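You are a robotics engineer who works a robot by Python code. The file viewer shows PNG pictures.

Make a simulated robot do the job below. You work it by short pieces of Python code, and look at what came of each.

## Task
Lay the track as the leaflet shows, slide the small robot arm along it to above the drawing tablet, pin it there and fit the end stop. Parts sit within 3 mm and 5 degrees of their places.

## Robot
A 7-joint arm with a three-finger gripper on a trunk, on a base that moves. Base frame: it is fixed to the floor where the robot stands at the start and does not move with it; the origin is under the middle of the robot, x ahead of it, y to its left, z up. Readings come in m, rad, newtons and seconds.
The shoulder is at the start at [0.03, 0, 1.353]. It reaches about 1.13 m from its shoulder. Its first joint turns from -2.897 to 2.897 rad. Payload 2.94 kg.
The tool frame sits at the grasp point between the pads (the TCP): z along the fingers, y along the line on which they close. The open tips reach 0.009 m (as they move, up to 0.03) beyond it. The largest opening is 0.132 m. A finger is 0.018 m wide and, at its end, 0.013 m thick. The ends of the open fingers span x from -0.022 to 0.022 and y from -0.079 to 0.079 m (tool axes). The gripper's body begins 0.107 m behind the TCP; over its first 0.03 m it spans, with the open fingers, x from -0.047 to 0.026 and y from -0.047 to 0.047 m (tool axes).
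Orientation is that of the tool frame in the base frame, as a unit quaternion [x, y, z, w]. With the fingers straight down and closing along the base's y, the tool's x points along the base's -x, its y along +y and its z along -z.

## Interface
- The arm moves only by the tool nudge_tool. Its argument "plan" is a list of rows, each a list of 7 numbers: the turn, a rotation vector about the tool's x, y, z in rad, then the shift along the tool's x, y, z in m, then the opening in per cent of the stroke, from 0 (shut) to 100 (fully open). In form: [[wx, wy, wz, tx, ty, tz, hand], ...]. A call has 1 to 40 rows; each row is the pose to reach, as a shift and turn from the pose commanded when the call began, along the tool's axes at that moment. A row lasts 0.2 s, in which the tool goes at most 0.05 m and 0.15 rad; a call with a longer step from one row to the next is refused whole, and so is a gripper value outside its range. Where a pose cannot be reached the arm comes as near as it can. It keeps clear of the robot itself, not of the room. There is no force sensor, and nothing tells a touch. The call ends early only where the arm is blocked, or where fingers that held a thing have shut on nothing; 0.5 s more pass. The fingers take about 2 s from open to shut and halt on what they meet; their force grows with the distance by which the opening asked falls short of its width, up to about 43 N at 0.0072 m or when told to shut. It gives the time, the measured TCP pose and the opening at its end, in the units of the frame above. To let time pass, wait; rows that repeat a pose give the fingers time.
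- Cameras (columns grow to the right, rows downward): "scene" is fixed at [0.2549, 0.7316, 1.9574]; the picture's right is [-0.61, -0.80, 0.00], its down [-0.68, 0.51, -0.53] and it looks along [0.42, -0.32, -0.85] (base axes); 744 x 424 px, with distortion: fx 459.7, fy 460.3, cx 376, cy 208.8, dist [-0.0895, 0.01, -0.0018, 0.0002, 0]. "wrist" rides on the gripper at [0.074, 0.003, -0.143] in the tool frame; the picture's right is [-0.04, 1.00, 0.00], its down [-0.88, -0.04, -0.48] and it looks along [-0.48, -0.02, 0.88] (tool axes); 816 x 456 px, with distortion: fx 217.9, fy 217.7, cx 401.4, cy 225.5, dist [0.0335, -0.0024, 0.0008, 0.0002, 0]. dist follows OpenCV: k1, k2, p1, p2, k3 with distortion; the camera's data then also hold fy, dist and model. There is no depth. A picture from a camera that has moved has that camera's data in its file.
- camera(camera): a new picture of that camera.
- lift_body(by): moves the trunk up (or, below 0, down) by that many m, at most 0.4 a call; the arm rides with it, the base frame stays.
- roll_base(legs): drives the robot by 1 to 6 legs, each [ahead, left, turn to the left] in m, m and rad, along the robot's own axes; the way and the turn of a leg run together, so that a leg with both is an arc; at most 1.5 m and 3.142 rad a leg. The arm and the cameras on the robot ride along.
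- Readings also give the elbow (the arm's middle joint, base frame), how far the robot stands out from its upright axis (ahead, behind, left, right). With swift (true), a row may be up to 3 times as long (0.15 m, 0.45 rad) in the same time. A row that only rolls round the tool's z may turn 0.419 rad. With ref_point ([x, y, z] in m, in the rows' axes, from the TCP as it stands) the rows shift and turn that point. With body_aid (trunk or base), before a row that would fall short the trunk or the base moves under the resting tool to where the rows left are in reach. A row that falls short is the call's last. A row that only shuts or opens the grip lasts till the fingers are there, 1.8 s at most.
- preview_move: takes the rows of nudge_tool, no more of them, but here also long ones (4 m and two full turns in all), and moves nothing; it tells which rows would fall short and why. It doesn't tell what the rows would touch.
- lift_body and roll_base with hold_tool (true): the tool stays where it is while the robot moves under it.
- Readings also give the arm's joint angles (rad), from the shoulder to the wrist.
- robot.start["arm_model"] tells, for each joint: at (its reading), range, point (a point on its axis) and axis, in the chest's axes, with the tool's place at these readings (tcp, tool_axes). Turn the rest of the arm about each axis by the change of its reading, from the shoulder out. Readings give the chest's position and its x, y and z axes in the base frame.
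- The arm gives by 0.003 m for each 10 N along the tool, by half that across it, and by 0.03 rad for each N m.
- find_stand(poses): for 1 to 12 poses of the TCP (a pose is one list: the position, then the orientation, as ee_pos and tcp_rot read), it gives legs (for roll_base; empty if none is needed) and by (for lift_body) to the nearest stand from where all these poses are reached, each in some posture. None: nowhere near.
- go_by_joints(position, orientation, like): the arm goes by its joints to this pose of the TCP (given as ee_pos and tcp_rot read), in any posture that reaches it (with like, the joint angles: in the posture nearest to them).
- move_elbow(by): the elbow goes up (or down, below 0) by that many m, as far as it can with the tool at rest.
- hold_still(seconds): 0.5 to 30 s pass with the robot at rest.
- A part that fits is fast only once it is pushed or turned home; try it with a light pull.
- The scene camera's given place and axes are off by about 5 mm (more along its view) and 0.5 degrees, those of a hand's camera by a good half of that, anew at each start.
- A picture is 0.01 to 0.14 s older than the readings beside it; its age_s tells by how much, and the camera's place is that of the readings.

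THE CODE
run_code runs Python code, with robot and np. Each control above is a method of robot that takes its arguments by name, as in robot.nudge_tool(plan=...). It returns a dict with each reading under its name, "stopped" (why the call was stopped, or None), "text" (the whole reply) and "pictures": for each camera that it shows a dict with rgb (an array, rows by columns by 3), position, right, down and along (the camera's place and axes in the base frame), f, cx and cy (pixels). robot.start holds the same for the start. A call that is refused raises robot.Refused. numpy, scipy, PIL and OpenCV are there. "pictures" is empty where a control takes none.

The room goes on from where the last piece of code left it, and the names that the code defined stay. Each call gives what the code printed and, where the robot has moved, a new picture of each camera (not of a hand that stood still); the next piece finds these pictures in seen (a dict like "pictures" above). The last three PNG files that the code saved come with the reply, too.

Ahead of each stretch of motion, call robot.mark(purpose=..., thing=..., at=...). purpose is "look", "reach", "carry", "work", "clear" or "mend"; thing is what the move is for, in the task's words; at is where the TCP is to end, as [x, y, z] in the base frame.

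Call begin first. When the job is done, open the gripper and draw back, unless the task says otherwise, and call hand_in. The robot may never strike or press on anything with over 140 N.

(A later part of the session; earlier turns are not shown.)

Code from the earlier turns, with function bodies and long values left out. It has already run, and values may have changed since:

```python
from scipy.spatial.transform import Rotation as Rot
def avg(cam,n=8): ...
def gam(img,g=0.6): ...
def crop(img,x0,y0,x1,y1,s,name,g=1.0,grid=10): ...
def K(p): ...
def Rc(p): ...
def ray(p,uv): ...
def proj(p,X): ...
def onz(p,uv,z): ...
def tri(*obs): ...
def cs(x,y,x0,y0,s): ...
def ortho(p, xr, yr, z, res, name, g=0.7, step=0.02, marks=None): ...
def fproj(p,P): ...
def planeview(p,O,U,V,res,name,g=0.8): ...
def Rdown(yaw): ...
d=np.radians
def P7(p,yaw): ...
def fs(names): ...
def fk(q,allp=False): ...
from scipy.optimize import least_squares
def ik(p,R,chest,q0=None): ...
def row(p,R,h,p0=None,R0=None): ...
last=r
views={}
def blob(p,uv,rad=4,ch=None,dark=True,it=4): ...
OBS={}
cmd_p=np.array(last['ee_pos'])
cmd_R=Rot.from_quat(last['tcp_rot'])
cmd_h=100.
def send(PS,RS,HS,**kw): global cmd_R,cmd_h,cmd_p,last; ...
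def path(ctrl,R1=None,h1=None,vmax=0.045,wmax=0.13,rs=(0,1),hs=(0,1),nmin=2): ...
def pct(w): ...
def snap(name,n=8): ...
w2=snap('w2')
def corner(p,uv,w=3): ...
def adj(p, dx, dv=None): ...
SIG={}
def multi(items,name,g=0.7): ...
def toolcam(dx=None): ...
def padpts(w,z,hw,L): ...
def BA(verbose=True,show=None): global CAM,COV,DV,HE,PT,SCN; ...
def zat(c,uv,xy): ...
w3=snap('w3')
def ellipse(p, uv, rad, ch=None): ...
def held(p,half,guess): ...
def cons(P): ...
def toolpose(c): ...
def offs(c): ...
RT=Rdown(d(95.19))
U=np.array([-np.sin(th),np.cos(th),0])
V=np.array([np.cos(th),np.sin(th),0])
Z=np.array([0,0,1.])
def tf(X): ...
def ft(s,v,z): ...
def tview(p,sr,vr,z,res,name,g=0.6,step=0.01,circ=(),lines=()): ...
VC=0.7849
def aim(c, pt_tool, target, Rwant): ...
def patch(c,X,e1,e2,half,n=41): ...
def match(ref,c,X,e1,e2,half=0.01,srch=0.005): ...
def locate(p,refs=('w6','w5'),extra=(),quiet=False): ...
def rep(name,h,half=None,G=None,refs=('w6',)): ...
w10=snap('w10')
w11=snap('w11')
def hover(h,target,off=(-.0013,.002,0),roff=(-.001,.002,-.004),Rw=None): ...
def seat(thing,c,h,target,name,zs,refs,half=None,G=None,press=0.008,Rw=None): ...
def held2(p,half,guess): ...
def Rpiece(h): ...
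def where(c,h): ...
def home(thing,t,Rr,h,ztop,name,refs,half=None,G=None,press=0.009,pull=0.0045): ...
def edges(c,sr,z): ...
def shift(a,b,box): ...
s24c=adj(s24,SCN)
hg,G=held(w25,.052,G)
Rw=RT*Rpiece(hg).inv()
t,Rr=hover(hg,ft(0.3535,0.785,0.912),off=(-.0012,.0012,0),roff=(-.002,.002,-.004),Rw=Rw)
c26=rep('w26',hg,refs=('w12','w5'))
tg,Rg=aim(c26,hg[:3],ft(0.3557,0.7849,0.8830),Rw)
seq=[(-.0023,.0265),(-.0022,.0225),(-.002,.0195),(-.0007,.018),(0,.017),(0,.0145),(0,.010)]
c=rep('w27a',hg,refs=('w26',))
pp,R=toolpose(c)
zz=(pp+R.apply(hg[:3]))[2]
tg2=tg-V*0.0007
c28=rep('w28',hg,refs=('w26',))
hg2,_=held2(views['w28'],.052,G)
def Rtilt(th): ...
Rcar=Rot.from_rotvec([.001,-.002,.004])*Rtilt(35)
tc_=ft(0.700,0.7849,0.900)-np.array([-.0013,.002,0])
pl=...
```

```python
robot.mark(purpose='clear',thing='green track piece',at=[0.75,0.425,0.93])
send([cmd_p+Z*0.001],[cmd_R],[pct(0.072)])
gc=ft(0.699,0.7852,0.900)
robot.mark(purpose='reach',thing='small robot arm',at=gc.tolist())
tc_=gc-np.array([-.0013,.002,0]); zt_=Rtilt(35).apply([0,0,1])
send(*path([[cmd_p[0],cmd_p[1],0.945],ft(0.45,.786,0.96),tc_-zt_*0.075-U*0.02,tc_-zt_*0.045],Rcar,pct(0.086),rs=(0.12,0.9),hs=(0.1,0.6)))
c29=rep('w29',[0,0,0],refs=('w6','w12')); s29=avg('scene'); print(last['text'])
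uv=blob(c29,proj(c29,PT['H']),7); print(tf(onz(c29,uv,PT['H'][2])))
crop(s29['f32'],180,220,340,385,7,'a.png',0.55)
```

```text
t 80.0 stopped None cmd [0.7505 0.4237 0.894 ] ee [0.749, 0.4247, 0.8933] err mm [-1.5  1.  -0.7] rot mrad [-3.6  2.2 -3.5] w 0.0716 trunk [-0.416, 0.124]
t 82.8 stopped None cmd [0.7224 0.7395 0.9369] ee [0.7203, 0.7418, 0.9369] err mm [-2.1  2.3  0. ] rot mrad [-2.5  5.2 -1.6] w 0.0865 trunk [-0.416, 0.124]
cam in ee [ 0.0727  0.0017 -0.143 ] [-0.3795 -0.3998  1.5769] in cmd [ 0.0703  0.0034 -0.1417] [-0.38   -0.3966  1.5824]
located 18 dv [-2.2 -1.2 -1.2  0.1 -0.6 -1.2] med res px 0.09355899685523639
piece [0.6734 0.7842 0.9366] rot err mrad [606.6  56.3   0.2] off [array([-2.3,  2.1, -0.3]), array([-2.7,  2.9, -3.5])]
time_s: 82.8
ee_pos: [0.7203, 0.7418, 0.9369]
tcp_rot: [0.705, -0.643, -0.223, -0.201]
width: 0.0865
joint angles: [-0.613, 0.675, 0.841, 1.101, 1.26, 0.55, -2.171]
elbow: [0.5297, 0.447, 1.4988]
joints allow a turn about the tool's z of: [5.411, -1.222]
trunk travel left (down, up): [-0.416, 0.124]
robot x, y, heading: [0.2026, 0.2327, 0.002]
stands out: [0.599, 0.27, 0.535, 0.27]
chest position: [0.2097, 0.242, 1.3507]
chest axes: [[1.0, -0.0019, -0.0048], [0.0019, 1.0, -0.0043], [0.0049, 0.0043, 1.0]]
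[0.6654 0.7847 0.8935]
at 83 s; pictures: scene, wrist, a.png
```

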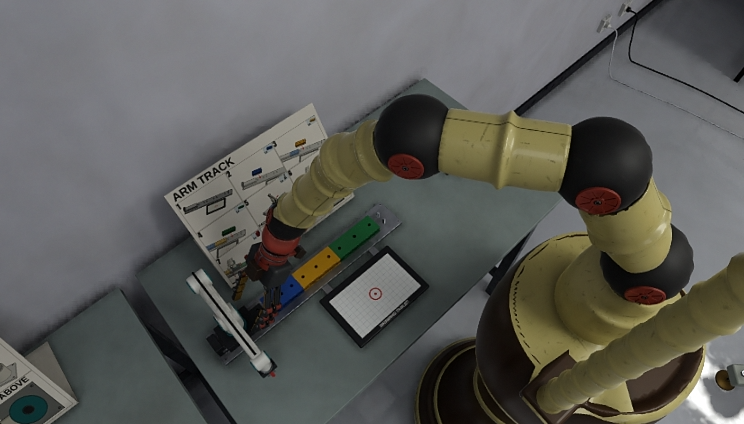

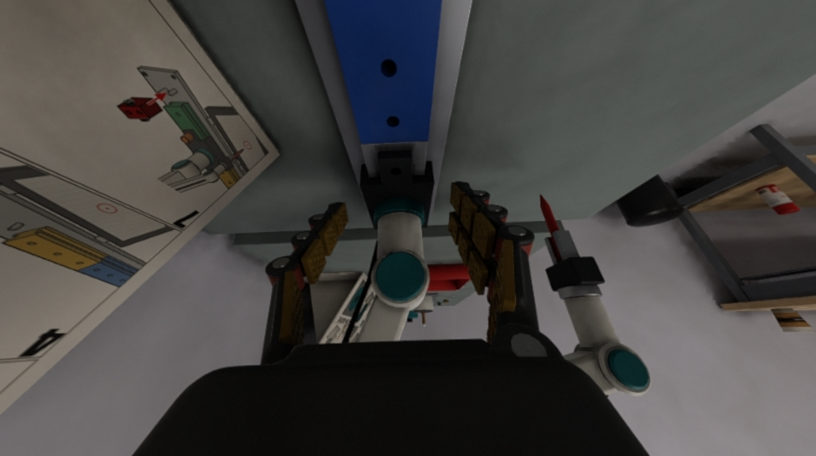

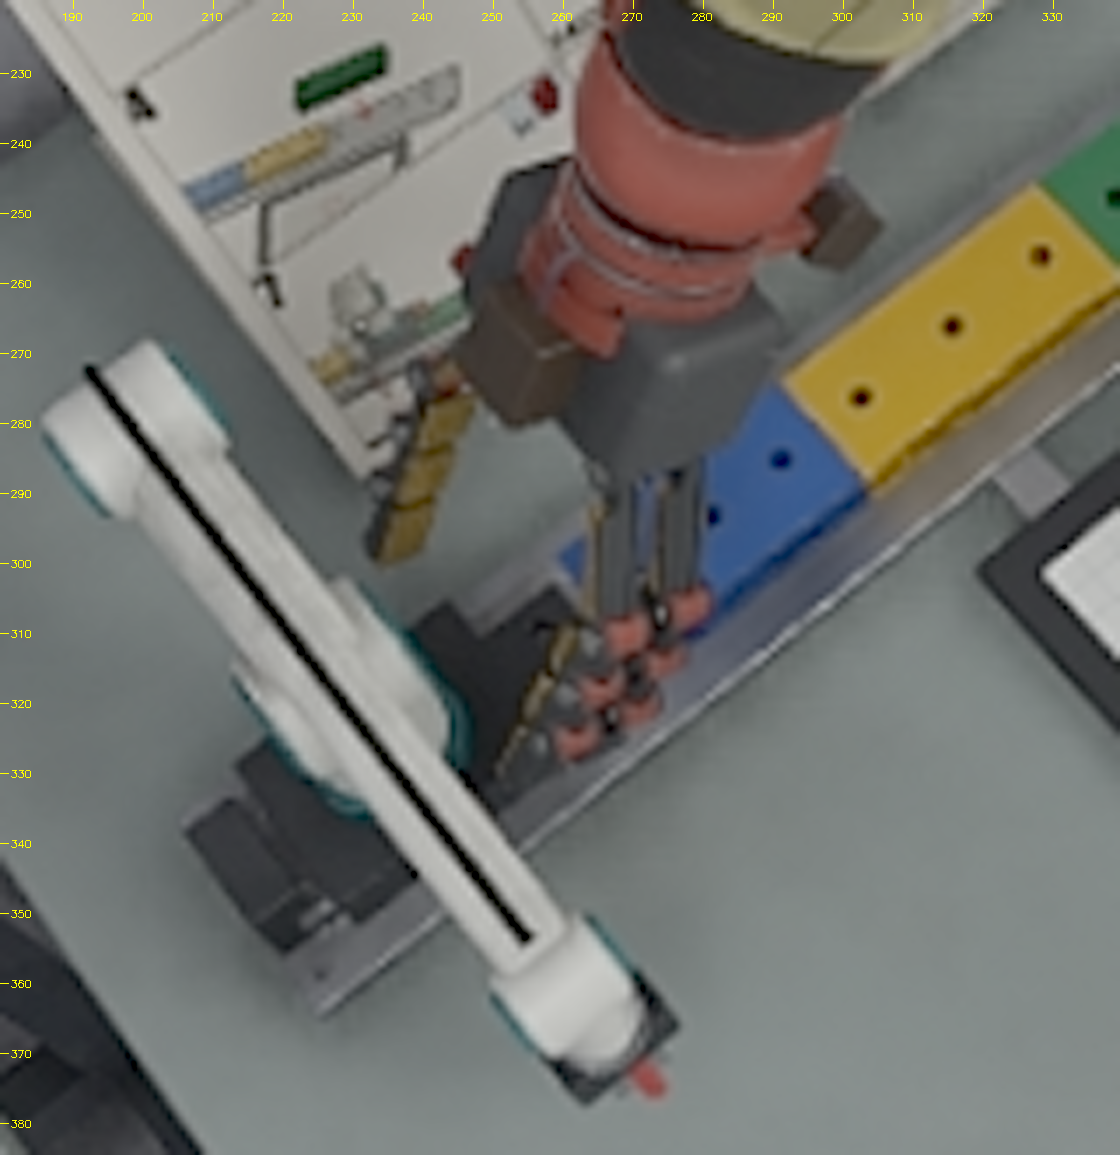

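```python
def onplane(c,uv,n,dv):
    r=ray(c,uv);o=c['position'];return o+r*(dv-o@n)/(r@n)
bx=[tf(onplane(CAM['s0'],[253.5,280],V,0.772)),tf(onplane(CAM['s0'],[244,271],V,0.797))]; print(bx)
print('shoulder cap',tf(onplane(c29,[399,276],U,0.703)),'pen tip',tf(onplane(c29,[541,195],U,0.728)))
if max(b[0] for b in bx)+0.026<0.695:
    tcar,Rcar=aim(c29,np.array([0,-.0004,0]),ft(0.6985,0.7848,0.900),Rtilt(35))
    a,b,h=path([tcar],Rcar,vmax=0.02)
    send(a+[tcar],b+[Rcar],h+[pct(0.052)])
    c30=rep('w30',[0,-.0004,0],refs=('w29',)); s30=avg('scene')
    uvH=blob(c30,proj(c30,PT['H']),8); print(uvH,tf(onz(c30,uvH,PT['H'][2])))
    crop(s30['f32'],180,220,340,385,7,'a.png',0.55)
    crop(c30['f32'],280,60,540,300,5,'b.png',0.55)
```

```text
[array([0.6396, 0.772 , 1.0575]), array([0.6437, 0.797 , 1.0683])]
shoulder cap [0.703  0.7852 0.9689] pen tip [0.728  0.634  0.8814]
t 85.0 stopped None cmd [0.7203 0.7644 0.9003] ee [0.7184, 0.7659, 0.8995] err mm [-1.9  1.5 -0.8] rot mrad [-4.2  4.3 -4.6] w 0.0655 trunk [-0.416, 0.124]
cam in ee [ 0.0732  0.0023 -0.1426] [-0.3819 -0.3987  1.5771] in cmd [ 0.0718  0.0044 -0.1413] [-0.3788 -0.3965  1.5842]
located 11 dv [-1.9 -0.8 -0.2 -0.3 -1.3 -2.4] med res px 0.030031120622368235
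piece [0.6978 0.7845 0.8997] rot err mrad [607.   54.6  -2.8] off [array([-2.5,  1.5, -0.6]), array([-4.2,  3.1, -6.3])]
[394.7719 190.6775] [0.6654 0.7842 0.8935]
at 85 s; pictures: scene, wrist, a.png, b.png
```

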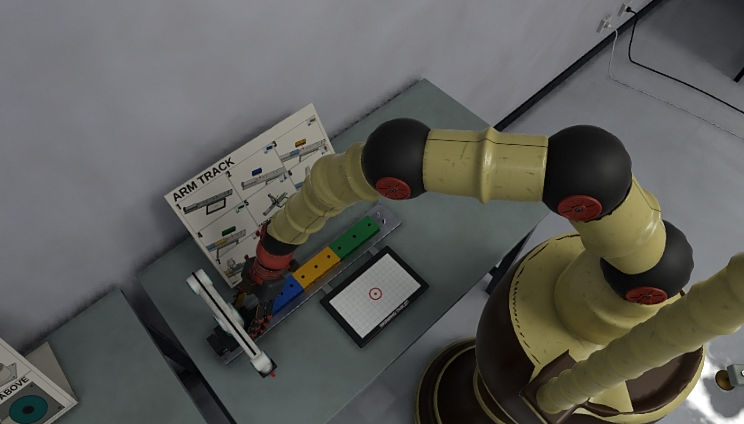

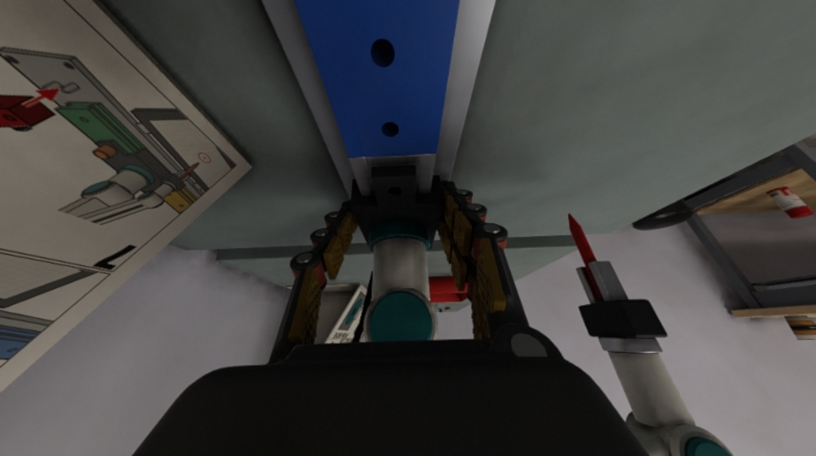

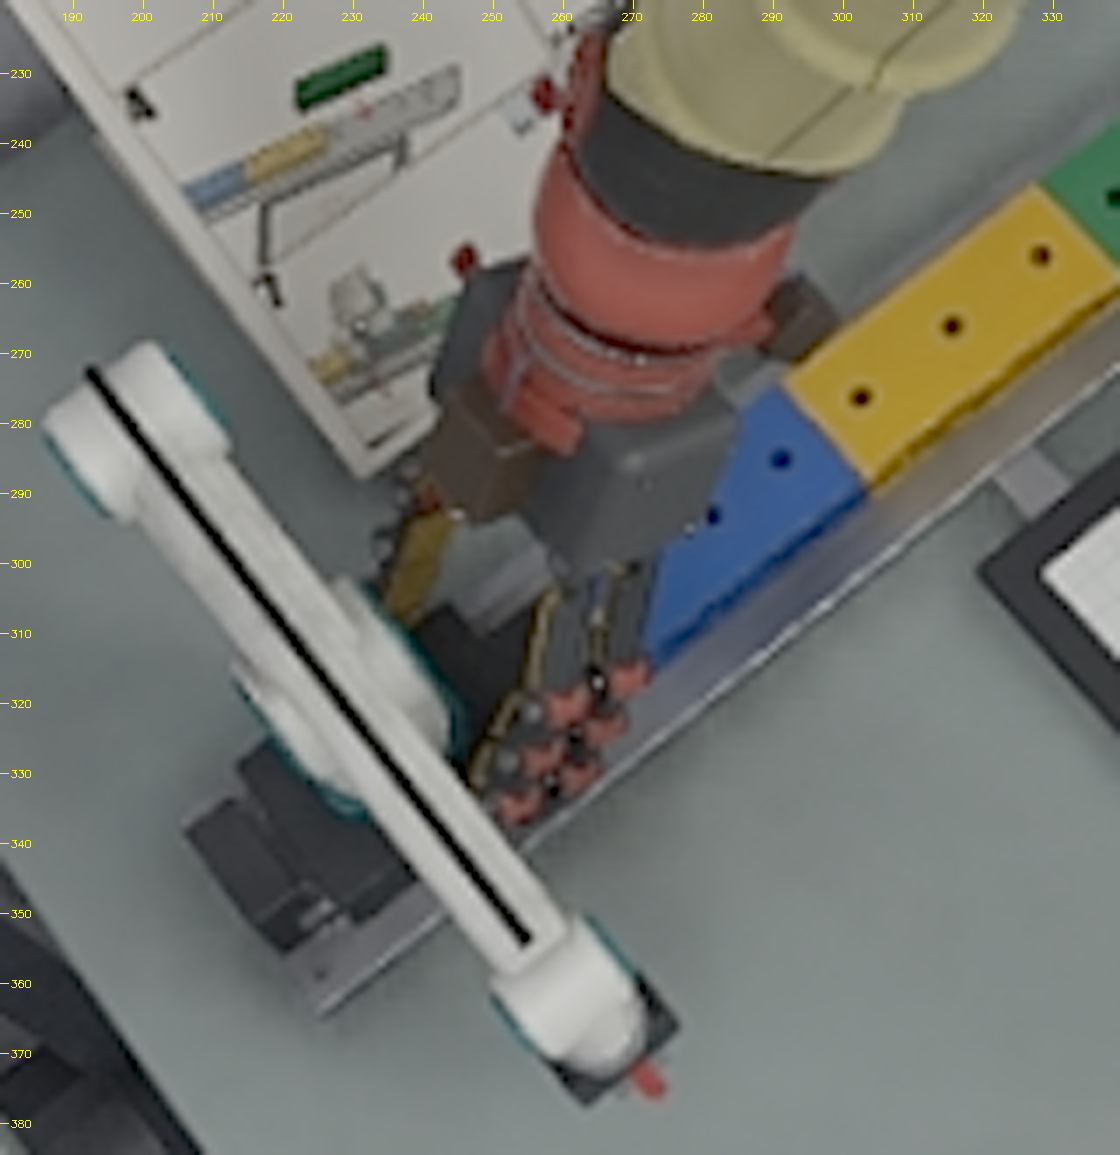

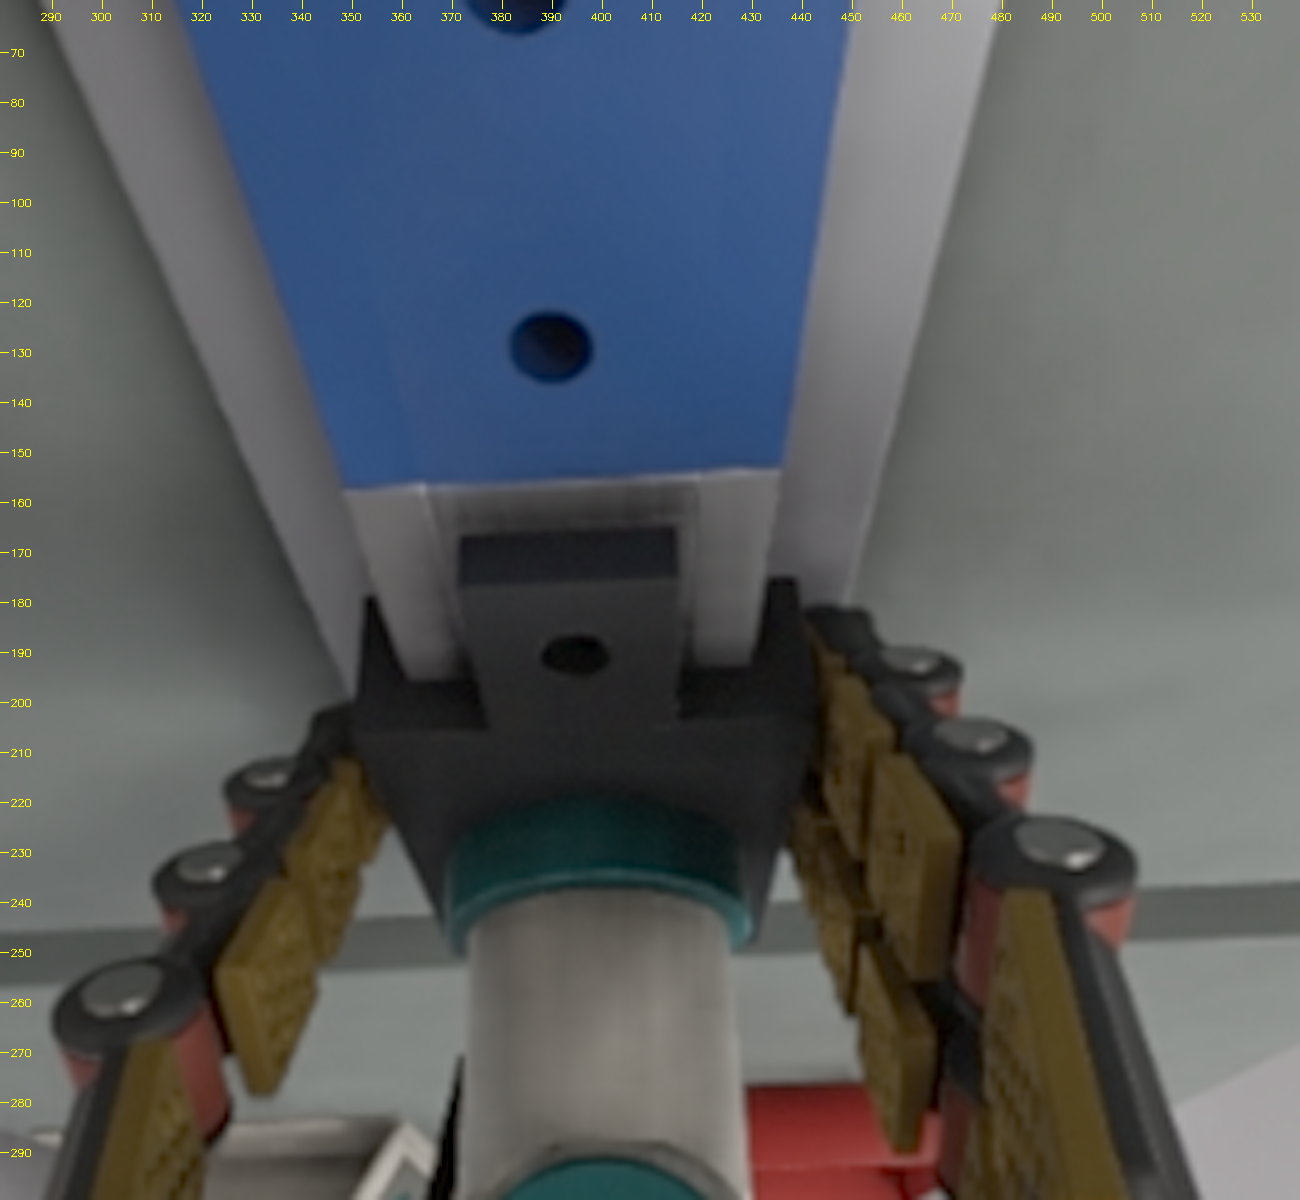

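```python
robot.mark(purpose='work',thing='small robot arm',at=ft(0.388,0.785,0.90).tolist())
for i,a in enumerate((0.043,0.143,0.263)):
    r=send(*path([tcar-U*a+V*0.0002],vmax=0.016))
    lag=(np.array(r['ee_pos'])-cmd_p)@U
    c=rep('w31%d'%i,[0,-.0004,0],refs=('w6','w12','w26'))
    uv=blob(c,uvH,8); print('lag',lag,uv,tf(onz(c,uv,PT['H'][2])))
    if r['stopped'] or lag>0.005 or np.abs(uv-uvH).max()>2: break
```

```text
t 86.1 stopped None cmd [0.7244 0.7216 0.9003] ee [0.7242, 0.7252, 0.9007] err mm [-0.2  3.6  0.4] rot mrad [-2.5  5.3 -2.8] w 0.0655 trunk [-0.416, 0.124]
cam in ee [ 0.075   0.0025 -0.1418] [-0.38   -0.4011  1.5775] in cmd [ 0.0715  0.0024 -0.1403] [-0.3799 -0.3986  1.5838]
located 16 dv [-3.3 -0.8 -0.2 -0.  -3.5  0.3] med res px 0.07081741543493081
piece [0.656  0.7852 0.8992] rot err mrad [609.3  52.7   0.3] off [array([-2.2,  2.6, -1. ]), array([-1.8,  0.4, -4. ])]
lag 0.0035667467233231366 [394.7677 190.8234] [0.623  0.7849 0.8935]
t 88.3 stopped None cmd [0.7335 0.622  0.9003] ee [0.7335, 0.6227, 0.8994] err mm [ 0.   0.7 -0.9] rot mrad [-2.9  5.7 -4.2] w 0.0655 trunk [-0.416, 0.124]
cam in ee [ 0.0732  0.004  -0.1416] [-0.3822 -0.3982  1.5759] in cmd [ 0.0728  0.004  -0.1407] [-0.3812 -0.3962  1.5835]
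located 34 dv [-2.2 -1.5  0.2  2.1 -2.9 -3.2] med res px 0.20444807313441515
piece [0.554  0.7846 0.8995] rot err mrad [610.8  54.   -1.7] off [array([-2.6,  0.6, -0.8]), array([-0.4,  2.3, -5.5])]
lag 0.0006457095300068604 [394.9445 191.0428] [0.5216 0.7842 0.8935]
t 91.4 stopped None cmd [0.7443 0.5025 0.9003] ee [0.7446, 0.5038, 0.9012] err mm [0.3 1.3 0.9] rot mrad [-5.5  2.9 -5. ] w 0.0655 trunk [-0.416, 0.124]
cam in ee [ 0.0755  0.0048 -0.1423] [-0.3808 -0.3987  1.5788] in cmd [ 0.0731  0.0048 -0.1428] [-0.3757 -0.3963  1.5854]
located 50 dv [-0.4  0.  -0.9  3.5  0.7  2.2] med res px 0.19376922739547808
piece [0.4337 0.7853 0.8996] rot err mrad [608.7  56.6  -0.6] off [array([-1.8,  0.4, -0.6]), array([-2.5,  4.3, -3.6])]
lag 0.0012290832513293525 [394.9188 190.7045] [0.4012 0.785  0.8935]
at 91 s; pictures: scene, wrist
```

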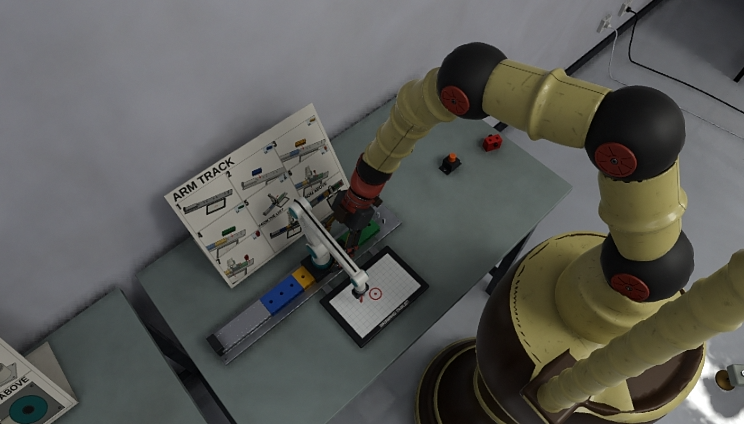

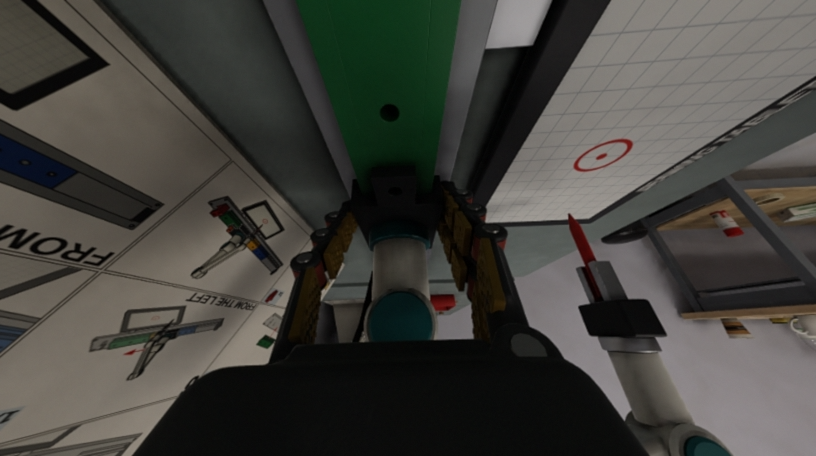

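```python
from scipy.ndimage import map_coordinates
def circ(c,s_,v_,z,r0=0.004,sign=1,ch=(1,1,1),dr=0.002,ang=None):
    im=c['f32']@np.array(ch,float); cen=np.array([s_,v_])
    A=np.linspace(0,2*np.pi,48,endpoint=False) if ang is None else np.radians(np.linspace(*ang,36))
    for it in range(4):
        rr=np.linspace(r0-dr,r0+dr,61); E=[]
        for a in A:
            P=(cen[0]+rr*np.cos(a))[:,None]*U+(cen[1]+rr*np.sin(a))[:,None]*V+z*Z; uv=fproj(c,P)
            v=map_coordinates(im,[uv[:,1],uv[:,0]],order=3,prefilter=False); g=sign*np.gradient(v); i=g.argmax()
            if g[i]<=0: continue
            w=np.clip(g-.6*g[i],0,None)*(abs(rr-rr[i])<.001); E.append(cen+(w@rr/w.sum())*np.array([np.cos(a),np.sin(a)]))
        E=np.array(E); s=least_squares(lambda x:(np.linalg.norm(E-x[:2],axis=1)-x[2])*1e4,np.r_[cen,r0],loss='cauchy',x_scale=1e-3); cen=s.x[:2]
    return s.x
for n in('w7','w8','w9','w29','w30'):
    c=CAM[n]; b=circ(c,0.6284,0.785,0.883) if n!='w7' else np.array([0.6286,.785,0])
    print(n,(b*1e3).round(2),[((circ(c,0.6657,0.785,z)-[b[0],0,0])*1e3).round(2) for z in(0.893,0.8935,0.894)])
c=CAM['w312']; b=circ(c,0.3557,0.785,0.883); print((b*1e3).round(2),[((circ(c,0.4012,0.785,z)-[b[0],0,0])*1e3).round(2) for z in(0.893,0.8935,0.894)])
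```

```text
w7 [628.6 785.    0. ] [array([ 37.41, 784.88,   4.37]), array([ 36.94, 784.87,   4.35]), array([ 36.46, 784.85,   4.34])]
w8 [628.5  785.47   4.1 ] [array([ 37.51, 785.09,   4.53]), array([ 37.01, 785.07,   4.52]), array([ 36.51, 785.05,   4.5 ])]
w9 [628.62 784.91   4.1 ] [array([ 37.36, 784.95,   4.4 ]), array([ 36.86, 784.93,   4.38]), array([ 36.36, 784.91,   4.37])]
w29 [628.46 784.42   4.14] [array([ 37.49, 784.81,   4.39]), array([ 36.92, 784.78,   4.37]), array([ 36.34, 784.76,   4.35])]
w30 [628.69 784.17   4.23] [array([ 37.45, 784.25,   4.45]), array([ 36.76, 784.22,   4.41]), array([ 36.07, 784.18,   4.39])]
[355.65 784.67   4.39] [array([ 46.3 , 785.2 ,   4.32]), array([ 45.61, 785.16,   4.3 ]), array([ 45.13, 785.  ,   4.47])]
at 91 s; pictures: none, as the robot has not moved
```

```python
send(*path([cmd_p-U*0.0462-V*0.0003],vmax=0.014))
c32=rep('w32',[0,-.0004,0],refs=('w312','w26')); s32=adj(avg('scene'),SCN)
b=circ(c32,0.3037,0.785,0.883); hh=circ(c32,0.3557,0.785,0.893); print((b*1e3).round(2),(hh*1e3).round(2),'offset mm',(hh[0]-b[0]-0.052)*1e3)
print('pen',tf(onplane(c32,[569.5,213],Z,0.8814)),tf(PT['T']))
crop(c32['f32'],280,60,640,300,4,'b.png',0.55)
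tview(s32,(0.22,0.70),(0.56,0.86),0.883,0.00035,'a.png',circ=[(0.5962+a,VC,0.006) for a in(-.032,0,.032,-.068,-.11)]+[(0.3037,VC,.006)]);
```

```text
t 92.6 stopped None cmd [0.7482 0.4565 0.9003] ee [0.7473, 0.4578, 0.8998] err mm [-0.9  1.3 -0.5] rot mrad [-9.9  2.8 -0.6] w 0.0655 trunk [-0.416, 0.124]
cam in ee [ 0.0742  0.0049 -0.1429] [-0.3801 -0.4006  1.58  ] in cmd [ 0.0719  0.0055 -0.1424] [-0.374  -0.3918  1.5845]
located 53 dv [-0.2 -1.  -0.   1.6 -1.7  0.7] med res px 0.08433368820203668
piece [0.3872 0.7845 0.9001] rot err mrad [602.9  54.3   0.9] off [array([-2.3,  0.1, -0.2]), array([-8.2,  1.7, -2.8])]
[303.48 784.48   4.4 ] [356.41 784.47   4.39] offset mm 0.9335647517773535
pen [0.4158 0.6349 0.8814] [0.4177 0.6348 0.8599]
at 93 s; pictures: scene, wrist, b.png, a.png
```

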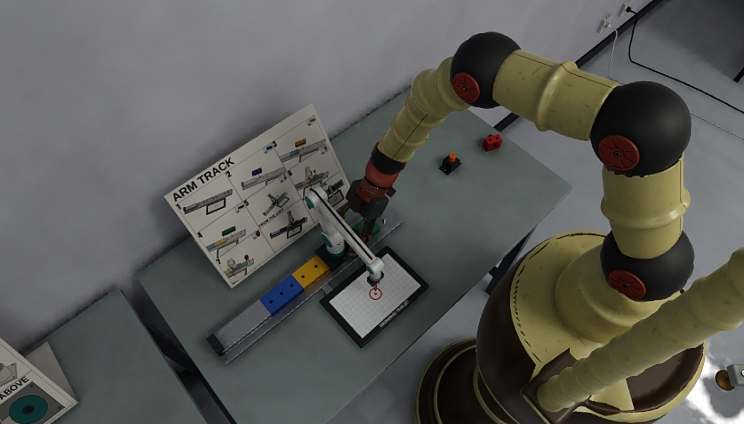

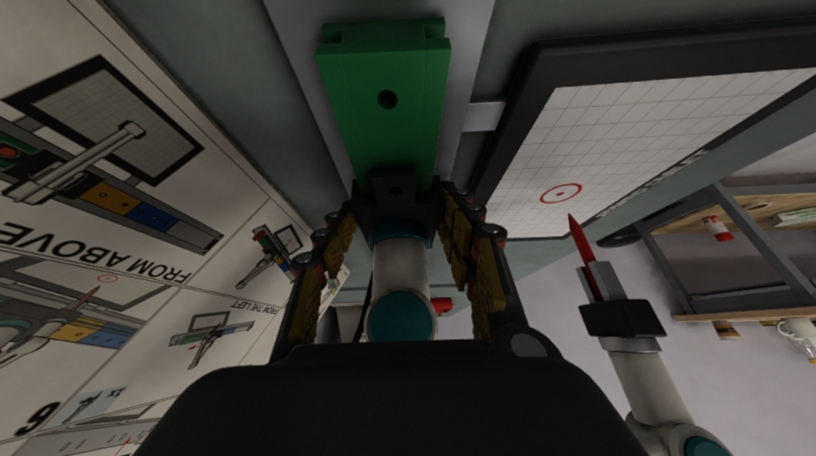

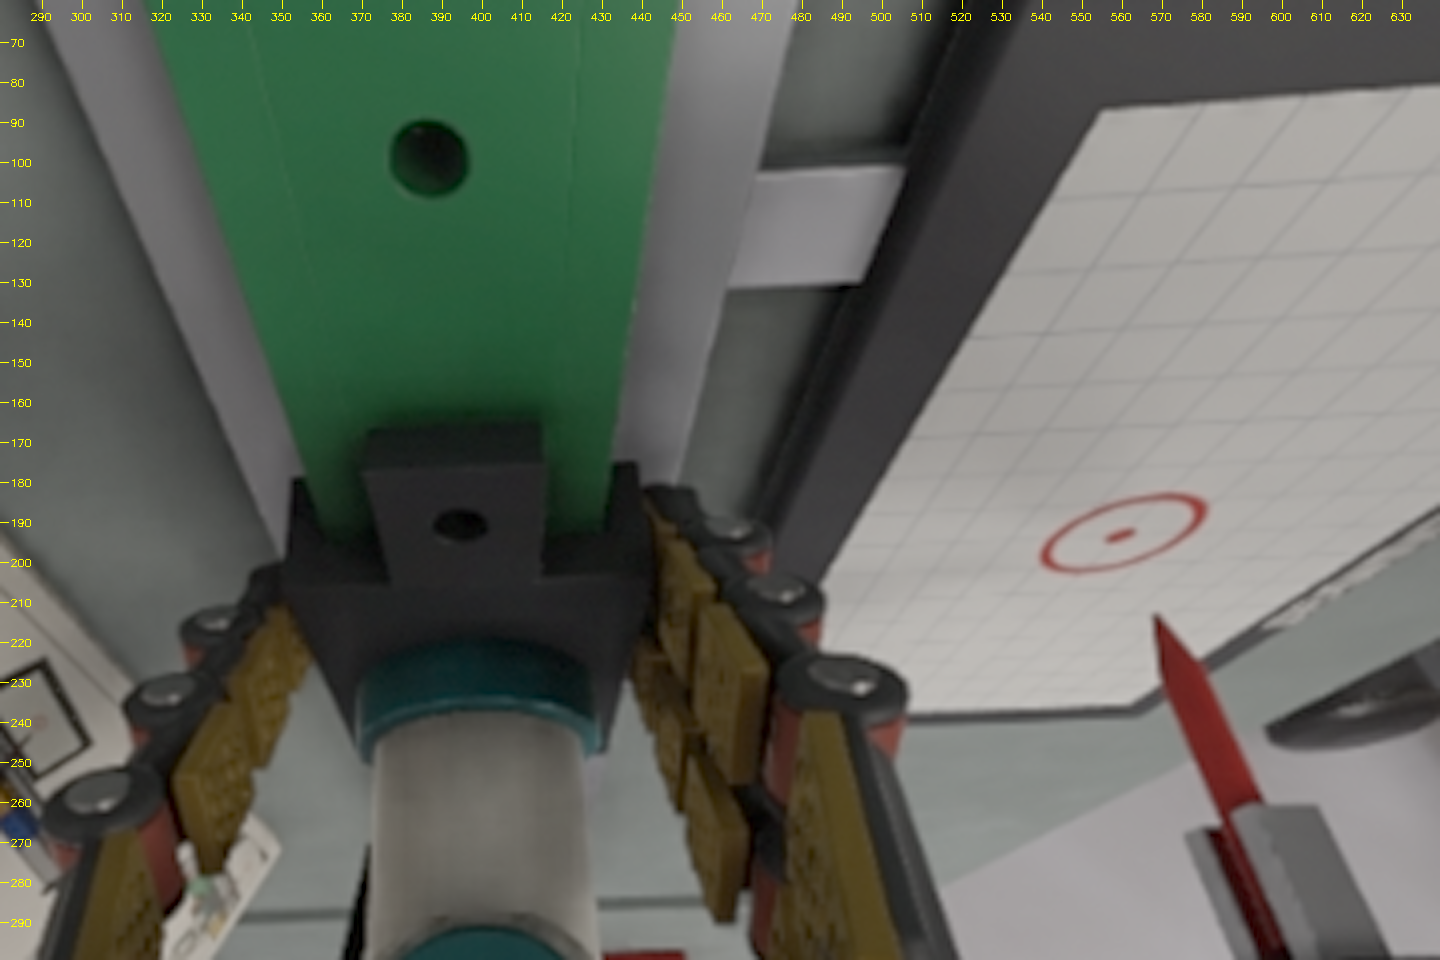

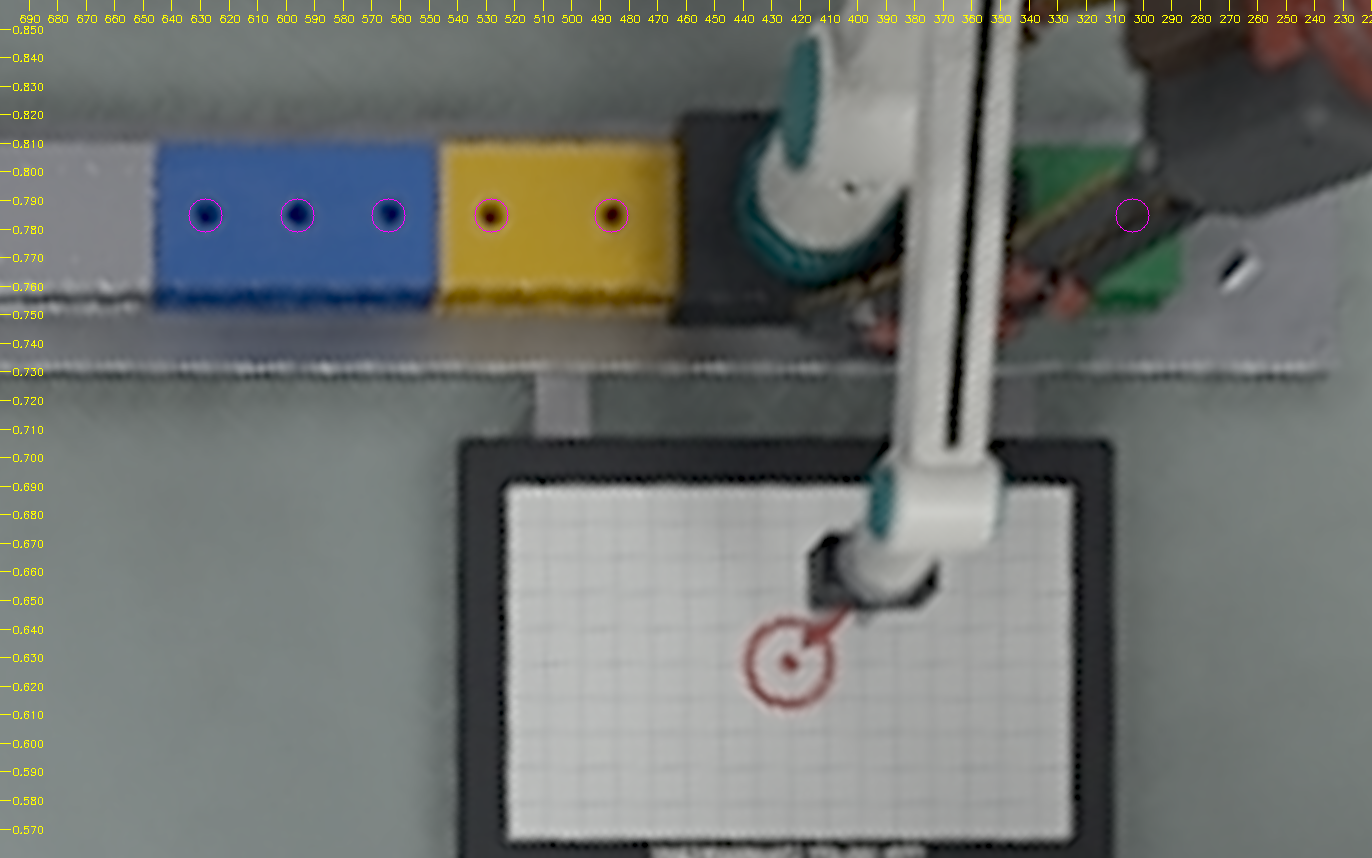

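```python
def edgesC(c,sr,z,ch=(-.5,1,-.5),hw=0.025):
    im,ss,vv,_=tview(c,sr,(0.745,0.825),z,0.00005,None); pr=im.mean(1); gr=np.abs(np.gradient(pr@np.array(ch)))
    a=(abs(vv-0.785-hw)<.002); b=(abs(vv-0.785+hw)<.002); f=lambda a:(vv[a]*gr[a]**3).sum()/(gr[a]**3).sum(); return np.round([1e3*(f(a)+f(b))/2,1e3*(f(a)-f(b))],2)
for n,srs in(('w312',[(.30,.32),(.335,.355),(.36,.38)]),('w32',[(.29,.31),(.315,.335)]),('w28',[(.29,.31),(.315,.335)])):
    print(n,[edgesC(CAM[n],sr,.883) for sr in srs],[edges(CAM[n],sr,.883) for sr in srs])
p30,R30=toolpose(CAM['w30']); x=circ(CAM['w30'],0.666,0.785,0.893); Ht=R30.inv().apply(ft(x[0],x[1],.893)-p30)
for n in('w30','w310','w311','w312','w32'):
    pp,R=toolpose(CAM[n]); X=pp+R.apply(Ht); t_=tf(X); print(n,t_,circ(CAM[n],*t_),shift(views['w30']['f32'],views[n]['f32'],(372,215,428,260)),shift(views['w30']['f32'],views[n]['f32'],(585,270,640,345)))
for refs in(('w26',),('w28',),('w5',),('w312',)):
    c=locate(views['w32'],refs); pp,R=toolpose(c); print(refs,tf(pp+R.apply(Ht)),circ(c,0.3037,0.785,0.883))
```

```text
w312 [array([785.06,  48.87]), array([784.7 ,  49.65]), array([784.75,  49.61])] [array([785.73,  50.28]), array([785.03,  50.25]), array([784.97,  49.73])]
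w32 [array([784.52,  49.7 ]), array([784.6 ,  49.68])] [array([785.37,  51.11]), array([784.94,  49.7 ])]
w28 [array([784.75,  49.88]), array([784.79,  49.91])] [array([785.18,  50.44]), array([785.2 ,  49.58])]
w30 [0.6661 0.7843 0.893 ] [0.6661 0.7843 0.0044] [0.013 0.019] [0.061 0.012]
w310 [0.6243 0.785  0.8925] [0.6244 0.7851 0.0044] [-0.61  -0.179] [-0.146 -0.101]
w311 [0.5224 0.7844 0.8927] [0.5228 0.7844 0.0044] [ 0.215 -0.282] [-0.451 -0.414]
w312 [0.402  0.7851 0.8929] [0.4021 0.7852 0.0043] [ 0.404 -0.427] [-0.216 -0.487]
w32 [0.3555 0.7844 0.8935] [0.3557 0.7844 0.0044] [ 0.662 -0.448] [-0.234 -0.53 ]
located 41 dv [-0.3 -1.   0.1  0.9 -1.7  0.3] med res px 0.1364999779179641
('w26',) [0.3555 0.7843 0.8935] [0.3035 0.7844 0.0044]
located 42 dv [-0.2 -1.   0.1  1.  -1.5  0.4] med res px 0.0959014028865397
('w28',) [0.3555 0.7844 0.8936] [0.3035 0.7845 0.0044]
located 55 dv [-0.2 -1.1 -0.1  2.3 -1.7  0.9] med res px 0.17517135181145704
('w5',) [0.3555 0.7844 0.8935] [0.3034 0.7845 0.0044]
located 41 dv [-0.2 -0.9  0.1  1.1 -1.6  0.6] med res px 0.06564426822004066
('w312',) [0.3555 0.7844 0.8936] [0.3036 0.7845 0.0044]
at 93 s; pictures: none, as the robot has not moved
```

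```python
c=adj(w11,HE)
for k in('r0','r1'): OBS[('w11',k)]=blob(w11,proj(c,PT[k]),8,ch=[1,0,0]); SIG[('w11',k)]=0.5
OBS[('w10','sA')]=blob(w10,(527.5,135.2),3); OBS[('w10','sB')]=blob(w10,(528.2,207.5),2.5)
OBS[('w11','sA')]=blob(w11,(558,143),3); OBS[('w11','sB')]=blob(w11,(553.5,228),3)
OBS[('w26','sA')]=blob(views['w26'],(439.5,27),3.5); OBS[('w26','sB')]=blob(views['w26'],(338.5,33),3.5); SIG['sA']=SIG['sB']=0.3
OBS[('w26','T')]=blob(c26,proj(c26,PT['T']),4.5,ch=[0,1,1])
for k in('tabR_far','tabR_near','tabL_near'): OBS[('w26',k)]=corner(c26,proj(c26,PT[k]))
keep=(dict(CAM),HE.copy(),SCN.copy(),dict(PT))
BA(show=['s','r','T'])
CAM2,HE2,PT2=CAM,HE,PT
CAM,HE,SCN,PT=keep
multi([(w2['f32'],400,235,460,295,8),(w10['f32'],250,205,325,275,7),(w11['f32'],222,228,312,308,6)],'a.png',0.55)
multi([(w3['f32'],325,275,400,345,8),(w10['f32'],80,215,195,285,7)],'b.png',0.55)
```

```text
cost 14.5 scene [-0.4  2.2  2.6 -1.6  1.8 -1.2] HE [ 2.4 -0.5 -1.8  0.3  2.9  0.7] sd [0.5 0.6 0.9 1.3 1.2 1.3]
w0 [ 0.1  0.4 -0.2 -0.5  0.4 -0.8]
w1 [ 0.  -0.3  0.6  0.7 -1.1  1.7]
w10 [-0.4  0.2 -0.5  2.   2.2  0.2]
w11 [ 0.2 -0.2 -0.2  0.2 -0.3 -0.1]
w2 [ 0.1 -0.2  0.3 -0.5  0.  -2.4]
w26 [-0.1  0.1  0.2  0.8  0.9 -0. ]
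w3 [-0.  -0.   0.   0.3  0.   0.1]
w5 [ 0.1  0.1  0.   0.8 -0.4  0.1]
w6 [-0.  -0.1 -0.1 -0.2 -0.4  1.1]
w7 [ 0.1 -0.1 -0.1 -0.1 -0.6  0.2]
T [0.5944 0.4735 0.8598] [0.5 0.4 1.1] {'s0': [-0.0, -0.1], 'w0': [-0.0, -0.0], 'w1': [-0.0, -0.1], 'w5': [0.0, 0.0], 'w26': [-0.0, 0.0]}
r0 [ 0.766  -0.0948  0.8862] [0.6 0.6 1.1] {'s0': [0.1, -0.0], 'w0': [0.1, 0.0], 'w1': [-0.1, 0.1], 'w3': [0.0, -0.0], 'w10': [0.1, -0.1], 'w11': [0.0, 0.0]}
r1 [ 0.7592 -0.1178  0.8862] [0.7 0.6 1.1] {'s0': [0.1, 0.0], 'w0': [0.1, -0.0], 'w1': [0.0, -0.0], 'w2': [0.1, 0.0], 'w3': [-0.1, 0.0], 'w10': [0.0, -0.0], 'w11': [0.0, -0.0]}
sA [0.7253 0.2967 0.861 ] [0.5 0.4 1.3] {'w10': [0.0, 0.1], 'w11': [-0.0, -0.0], 'w26': [0.0, 0.0]}
sB [0.7971 0.3033 0.8608] [0.7 0.5 1.3] {'w10': [0.0, -0.1], 'w11': [-0.0, 0.1], 'w26': [-0.0, 0.0]}
at 93 s; pictures: a.png, b.png
```

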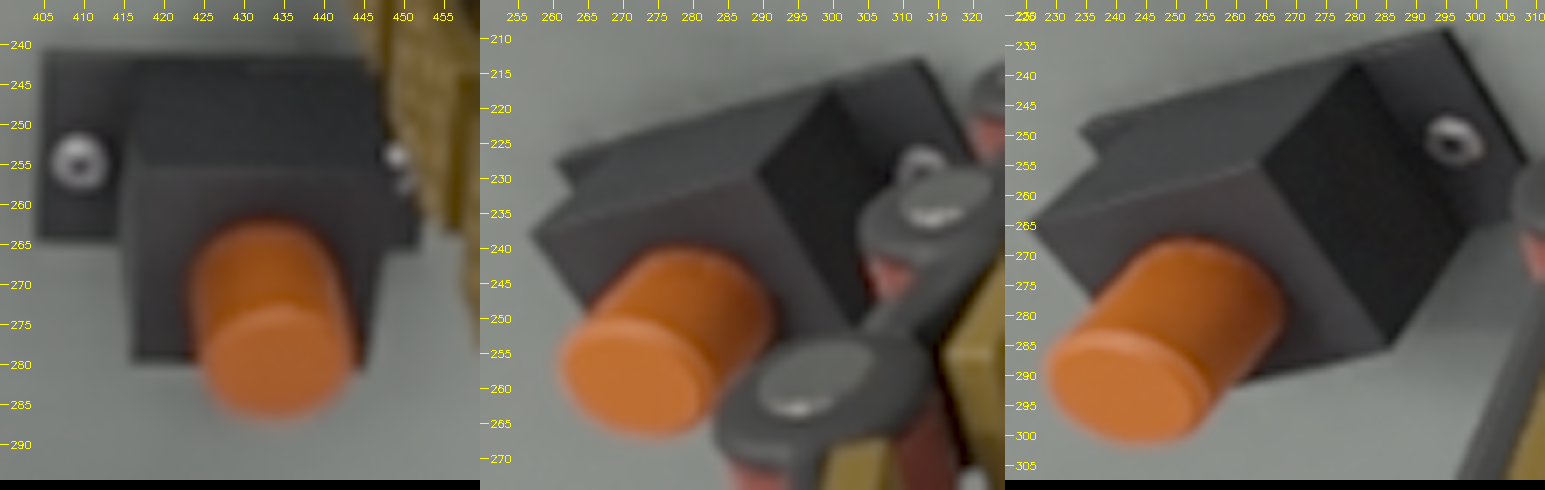

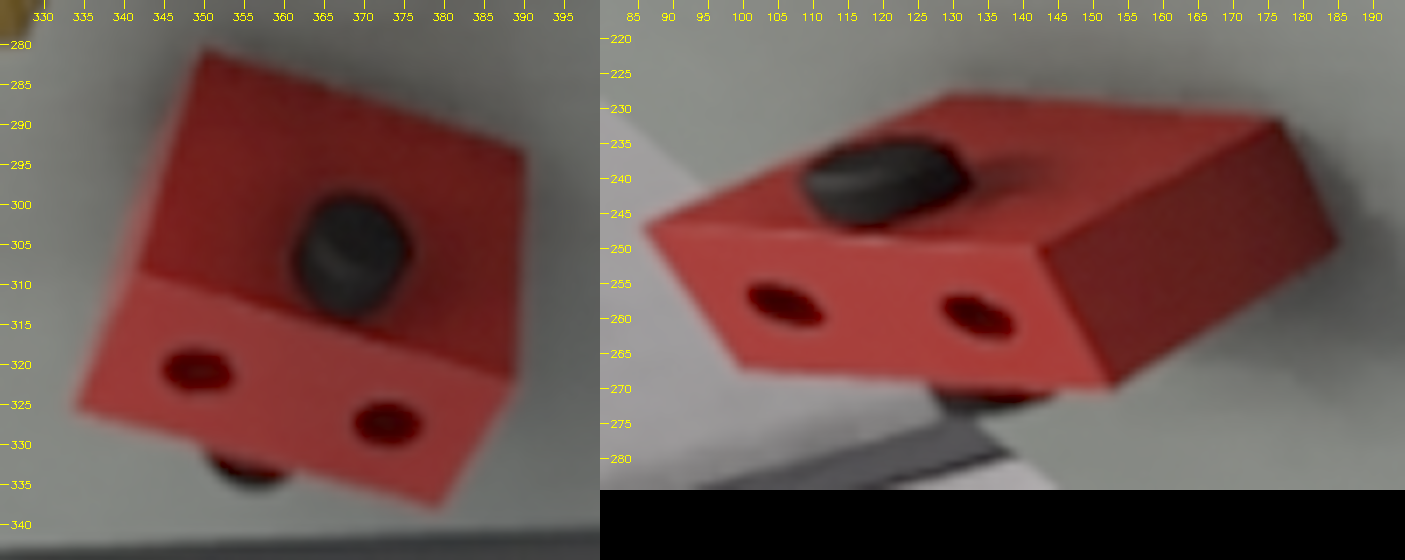

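```python
ptop,res=tri((CAM2['w2'],[433.7,279.7]),(CAM2['w10'],[271.7,258.3]),(CAM2['w11'],[242,292]),(CAM2['w1'],[443.8,208.6]),(CAM2['s0'],cs(649,462,360,90,7))); print('pin top',ptop,tf(ptop),res)
h1,res=tri((CAM2['w2'],[414.5,255.7]),(CAM2['w10'],[256.5,238]),(CAM2['w11'],[226,264.5])); print(h1,res)
h2_,res=tri((CAM2['w2'],[447.5,255.8]),(CAM2['w10'],[288.8,229.2]),(CAM2['w11'],[263.3,254.5])); print(h2_,res)
for n in('w2','w10','w11'): print(n,circ(CAM2[n],*tf(ptop),r0=0.01,sign=-1,ch=(1,0,-1),ang=(60,170) if n=='w2' else (70,220)))
rc=onz(CAM2['w10'],[[85.5,247],[142.3,249.7],[153,270.5],[99.5,267.3]],0.8862); print(rc,np.linalg.norm(rc-np.roll(rc,1,0),axis=1),zat(CAM2['w10'],[177,231.3],rc[1]))
```

```text
pin top [0.7838 0.0463 0.8984] [-0.0248  0.7848  0.8984] [array([ 0.3, -0.2]), array([ 0.1, -0.2]), array([-0.5, -0.5]), array([-0. ,  0.3]), array([-0., -0.])]
[0.7705 0.0243 0.8764] [array([ 0.1, -0.3]), array([0.1, 0.2]), array([-0.1,  0.2])]
[0.766  0.0612 0.8777] [array([-0.1,  0.3]), array([-0.2, -0.3]), array([ 0.3, -0. ])]
w2 [-0.0244  0.7856  0.0098]
w10 [-0.0256  0.7856  0.0095]
w11 [-0.0263  0.7864  0.009 ]
[[ 0.7445 -0.1251  0.8862]
 [ 0.7572 -0.0784  0.8862]
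 [ 0.7818 -0.0865  0.8862]
 [ 0.7678 -0.1322  0.8862]] [0.0244 0.0484 0.0259 0.0478] [ 0.7572 -0.0784  0.8501]
at 93 s; pictures: none, as the robot has not moved
```

```python
robot.mark(purpose='clear',thing='small robot arm',at=(cmd_p-zt_*0.05).tolist())
send([cmd_p],[cmd_R],[pct(0.084)])
c33=rep('w33',[0,-.0004,0],refs=('w32',),); b=circ(c33,0.3037,0.785,0.883); hh=circ(c33,0.3557,0.785,0.893); o=(hh[0]-b[0]-0.052); print((b*1e3).round(2),(hh*1e3).round(2),'offset mm',o*1e3)
if abs(o)<0.0006:
    R10=Rtilt(10); z10=R10.apply([0,0,1]); pinT=np.array([-0.0064,-0.0004,0.023])
    t,Rr=hover(pinT,ft(-0.025,0.7852,0.8912),off=(-.002,.0005,0),roff=(-.003,.002,-.003),Rw=R10)
    robot.mark(purpose='reach',thing='pin',at=t.tolist())
    send(*path([cmd_p-zt_*0.07,t+U*0.05+Z*0.065,t+Z*0.03],Rr,pct(0.044),rs=(0.15,0.9),hs=(0.2,0.8)))
    w34=snap('w34'); s34=adj(avg('scene'),SCN); c34=adj(w34,HE)
    print([circ(c34,-0.025,0.785,z,r0=0.01,sign=-1,ch=(1,0,-1),ang=(-80,80)) for z in(0.8984,)])
    crop(w34['f32'],300,130,500,330,6,'a.png',0.55)
```

```text
t 94.4 stopped None cmd [0.7482 0.4565 0.9003] ee [0.7473, 0.4589, 0.8999] err mm [-0.9  2.4 -0.4] rot mrad [-2.2 -0.1 -4.5] w 0.0833 trunk [-0.416, 0.124]
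cam in ee [ 0.0749  0.0044 -0.1433] [-0.3829 -0.3974  1.5776] in cmd [ 0.0727  0.0057 -0.1418] [-0.3786 -0.3985  1.5809]
located 67 dv [-0.3 -0.6  0.8  0.1 -2.4  0.4] med res px 0.039063625979210315
piece [0.3878 0.7845 0.9008] rot err mrad [609.   51.5   2.2] off [array([-2.4,  0.6,  0.5]), array([-2.1, -1.3, -2.5])]
[303.47 784.47   4.4 ] [355.36 784.48   4.44] offset mm -0.11123897964222113
t 98.5 stopped None cmd [0.7868 0.0353 0.9427] ee [0.7847, 0.0361, 0.9434] err mm [-2.1  0.8  0.7] rot mrad [-3.1  1.  -1.3] w 0.0438 trunk [-0.416, 0.124]
cam in ee [ 0.0728  0.0047 -0.1415] [-0.3818 -0.3982  1.5766] in cmd [ 0.0713  0.0066 -0.1422] [-0.38   -0.3954  1.5788]
[array([-0.0242,  0.7839,  0.01  ])]
at 99 s; pictures: scene, wrist, a.png
```

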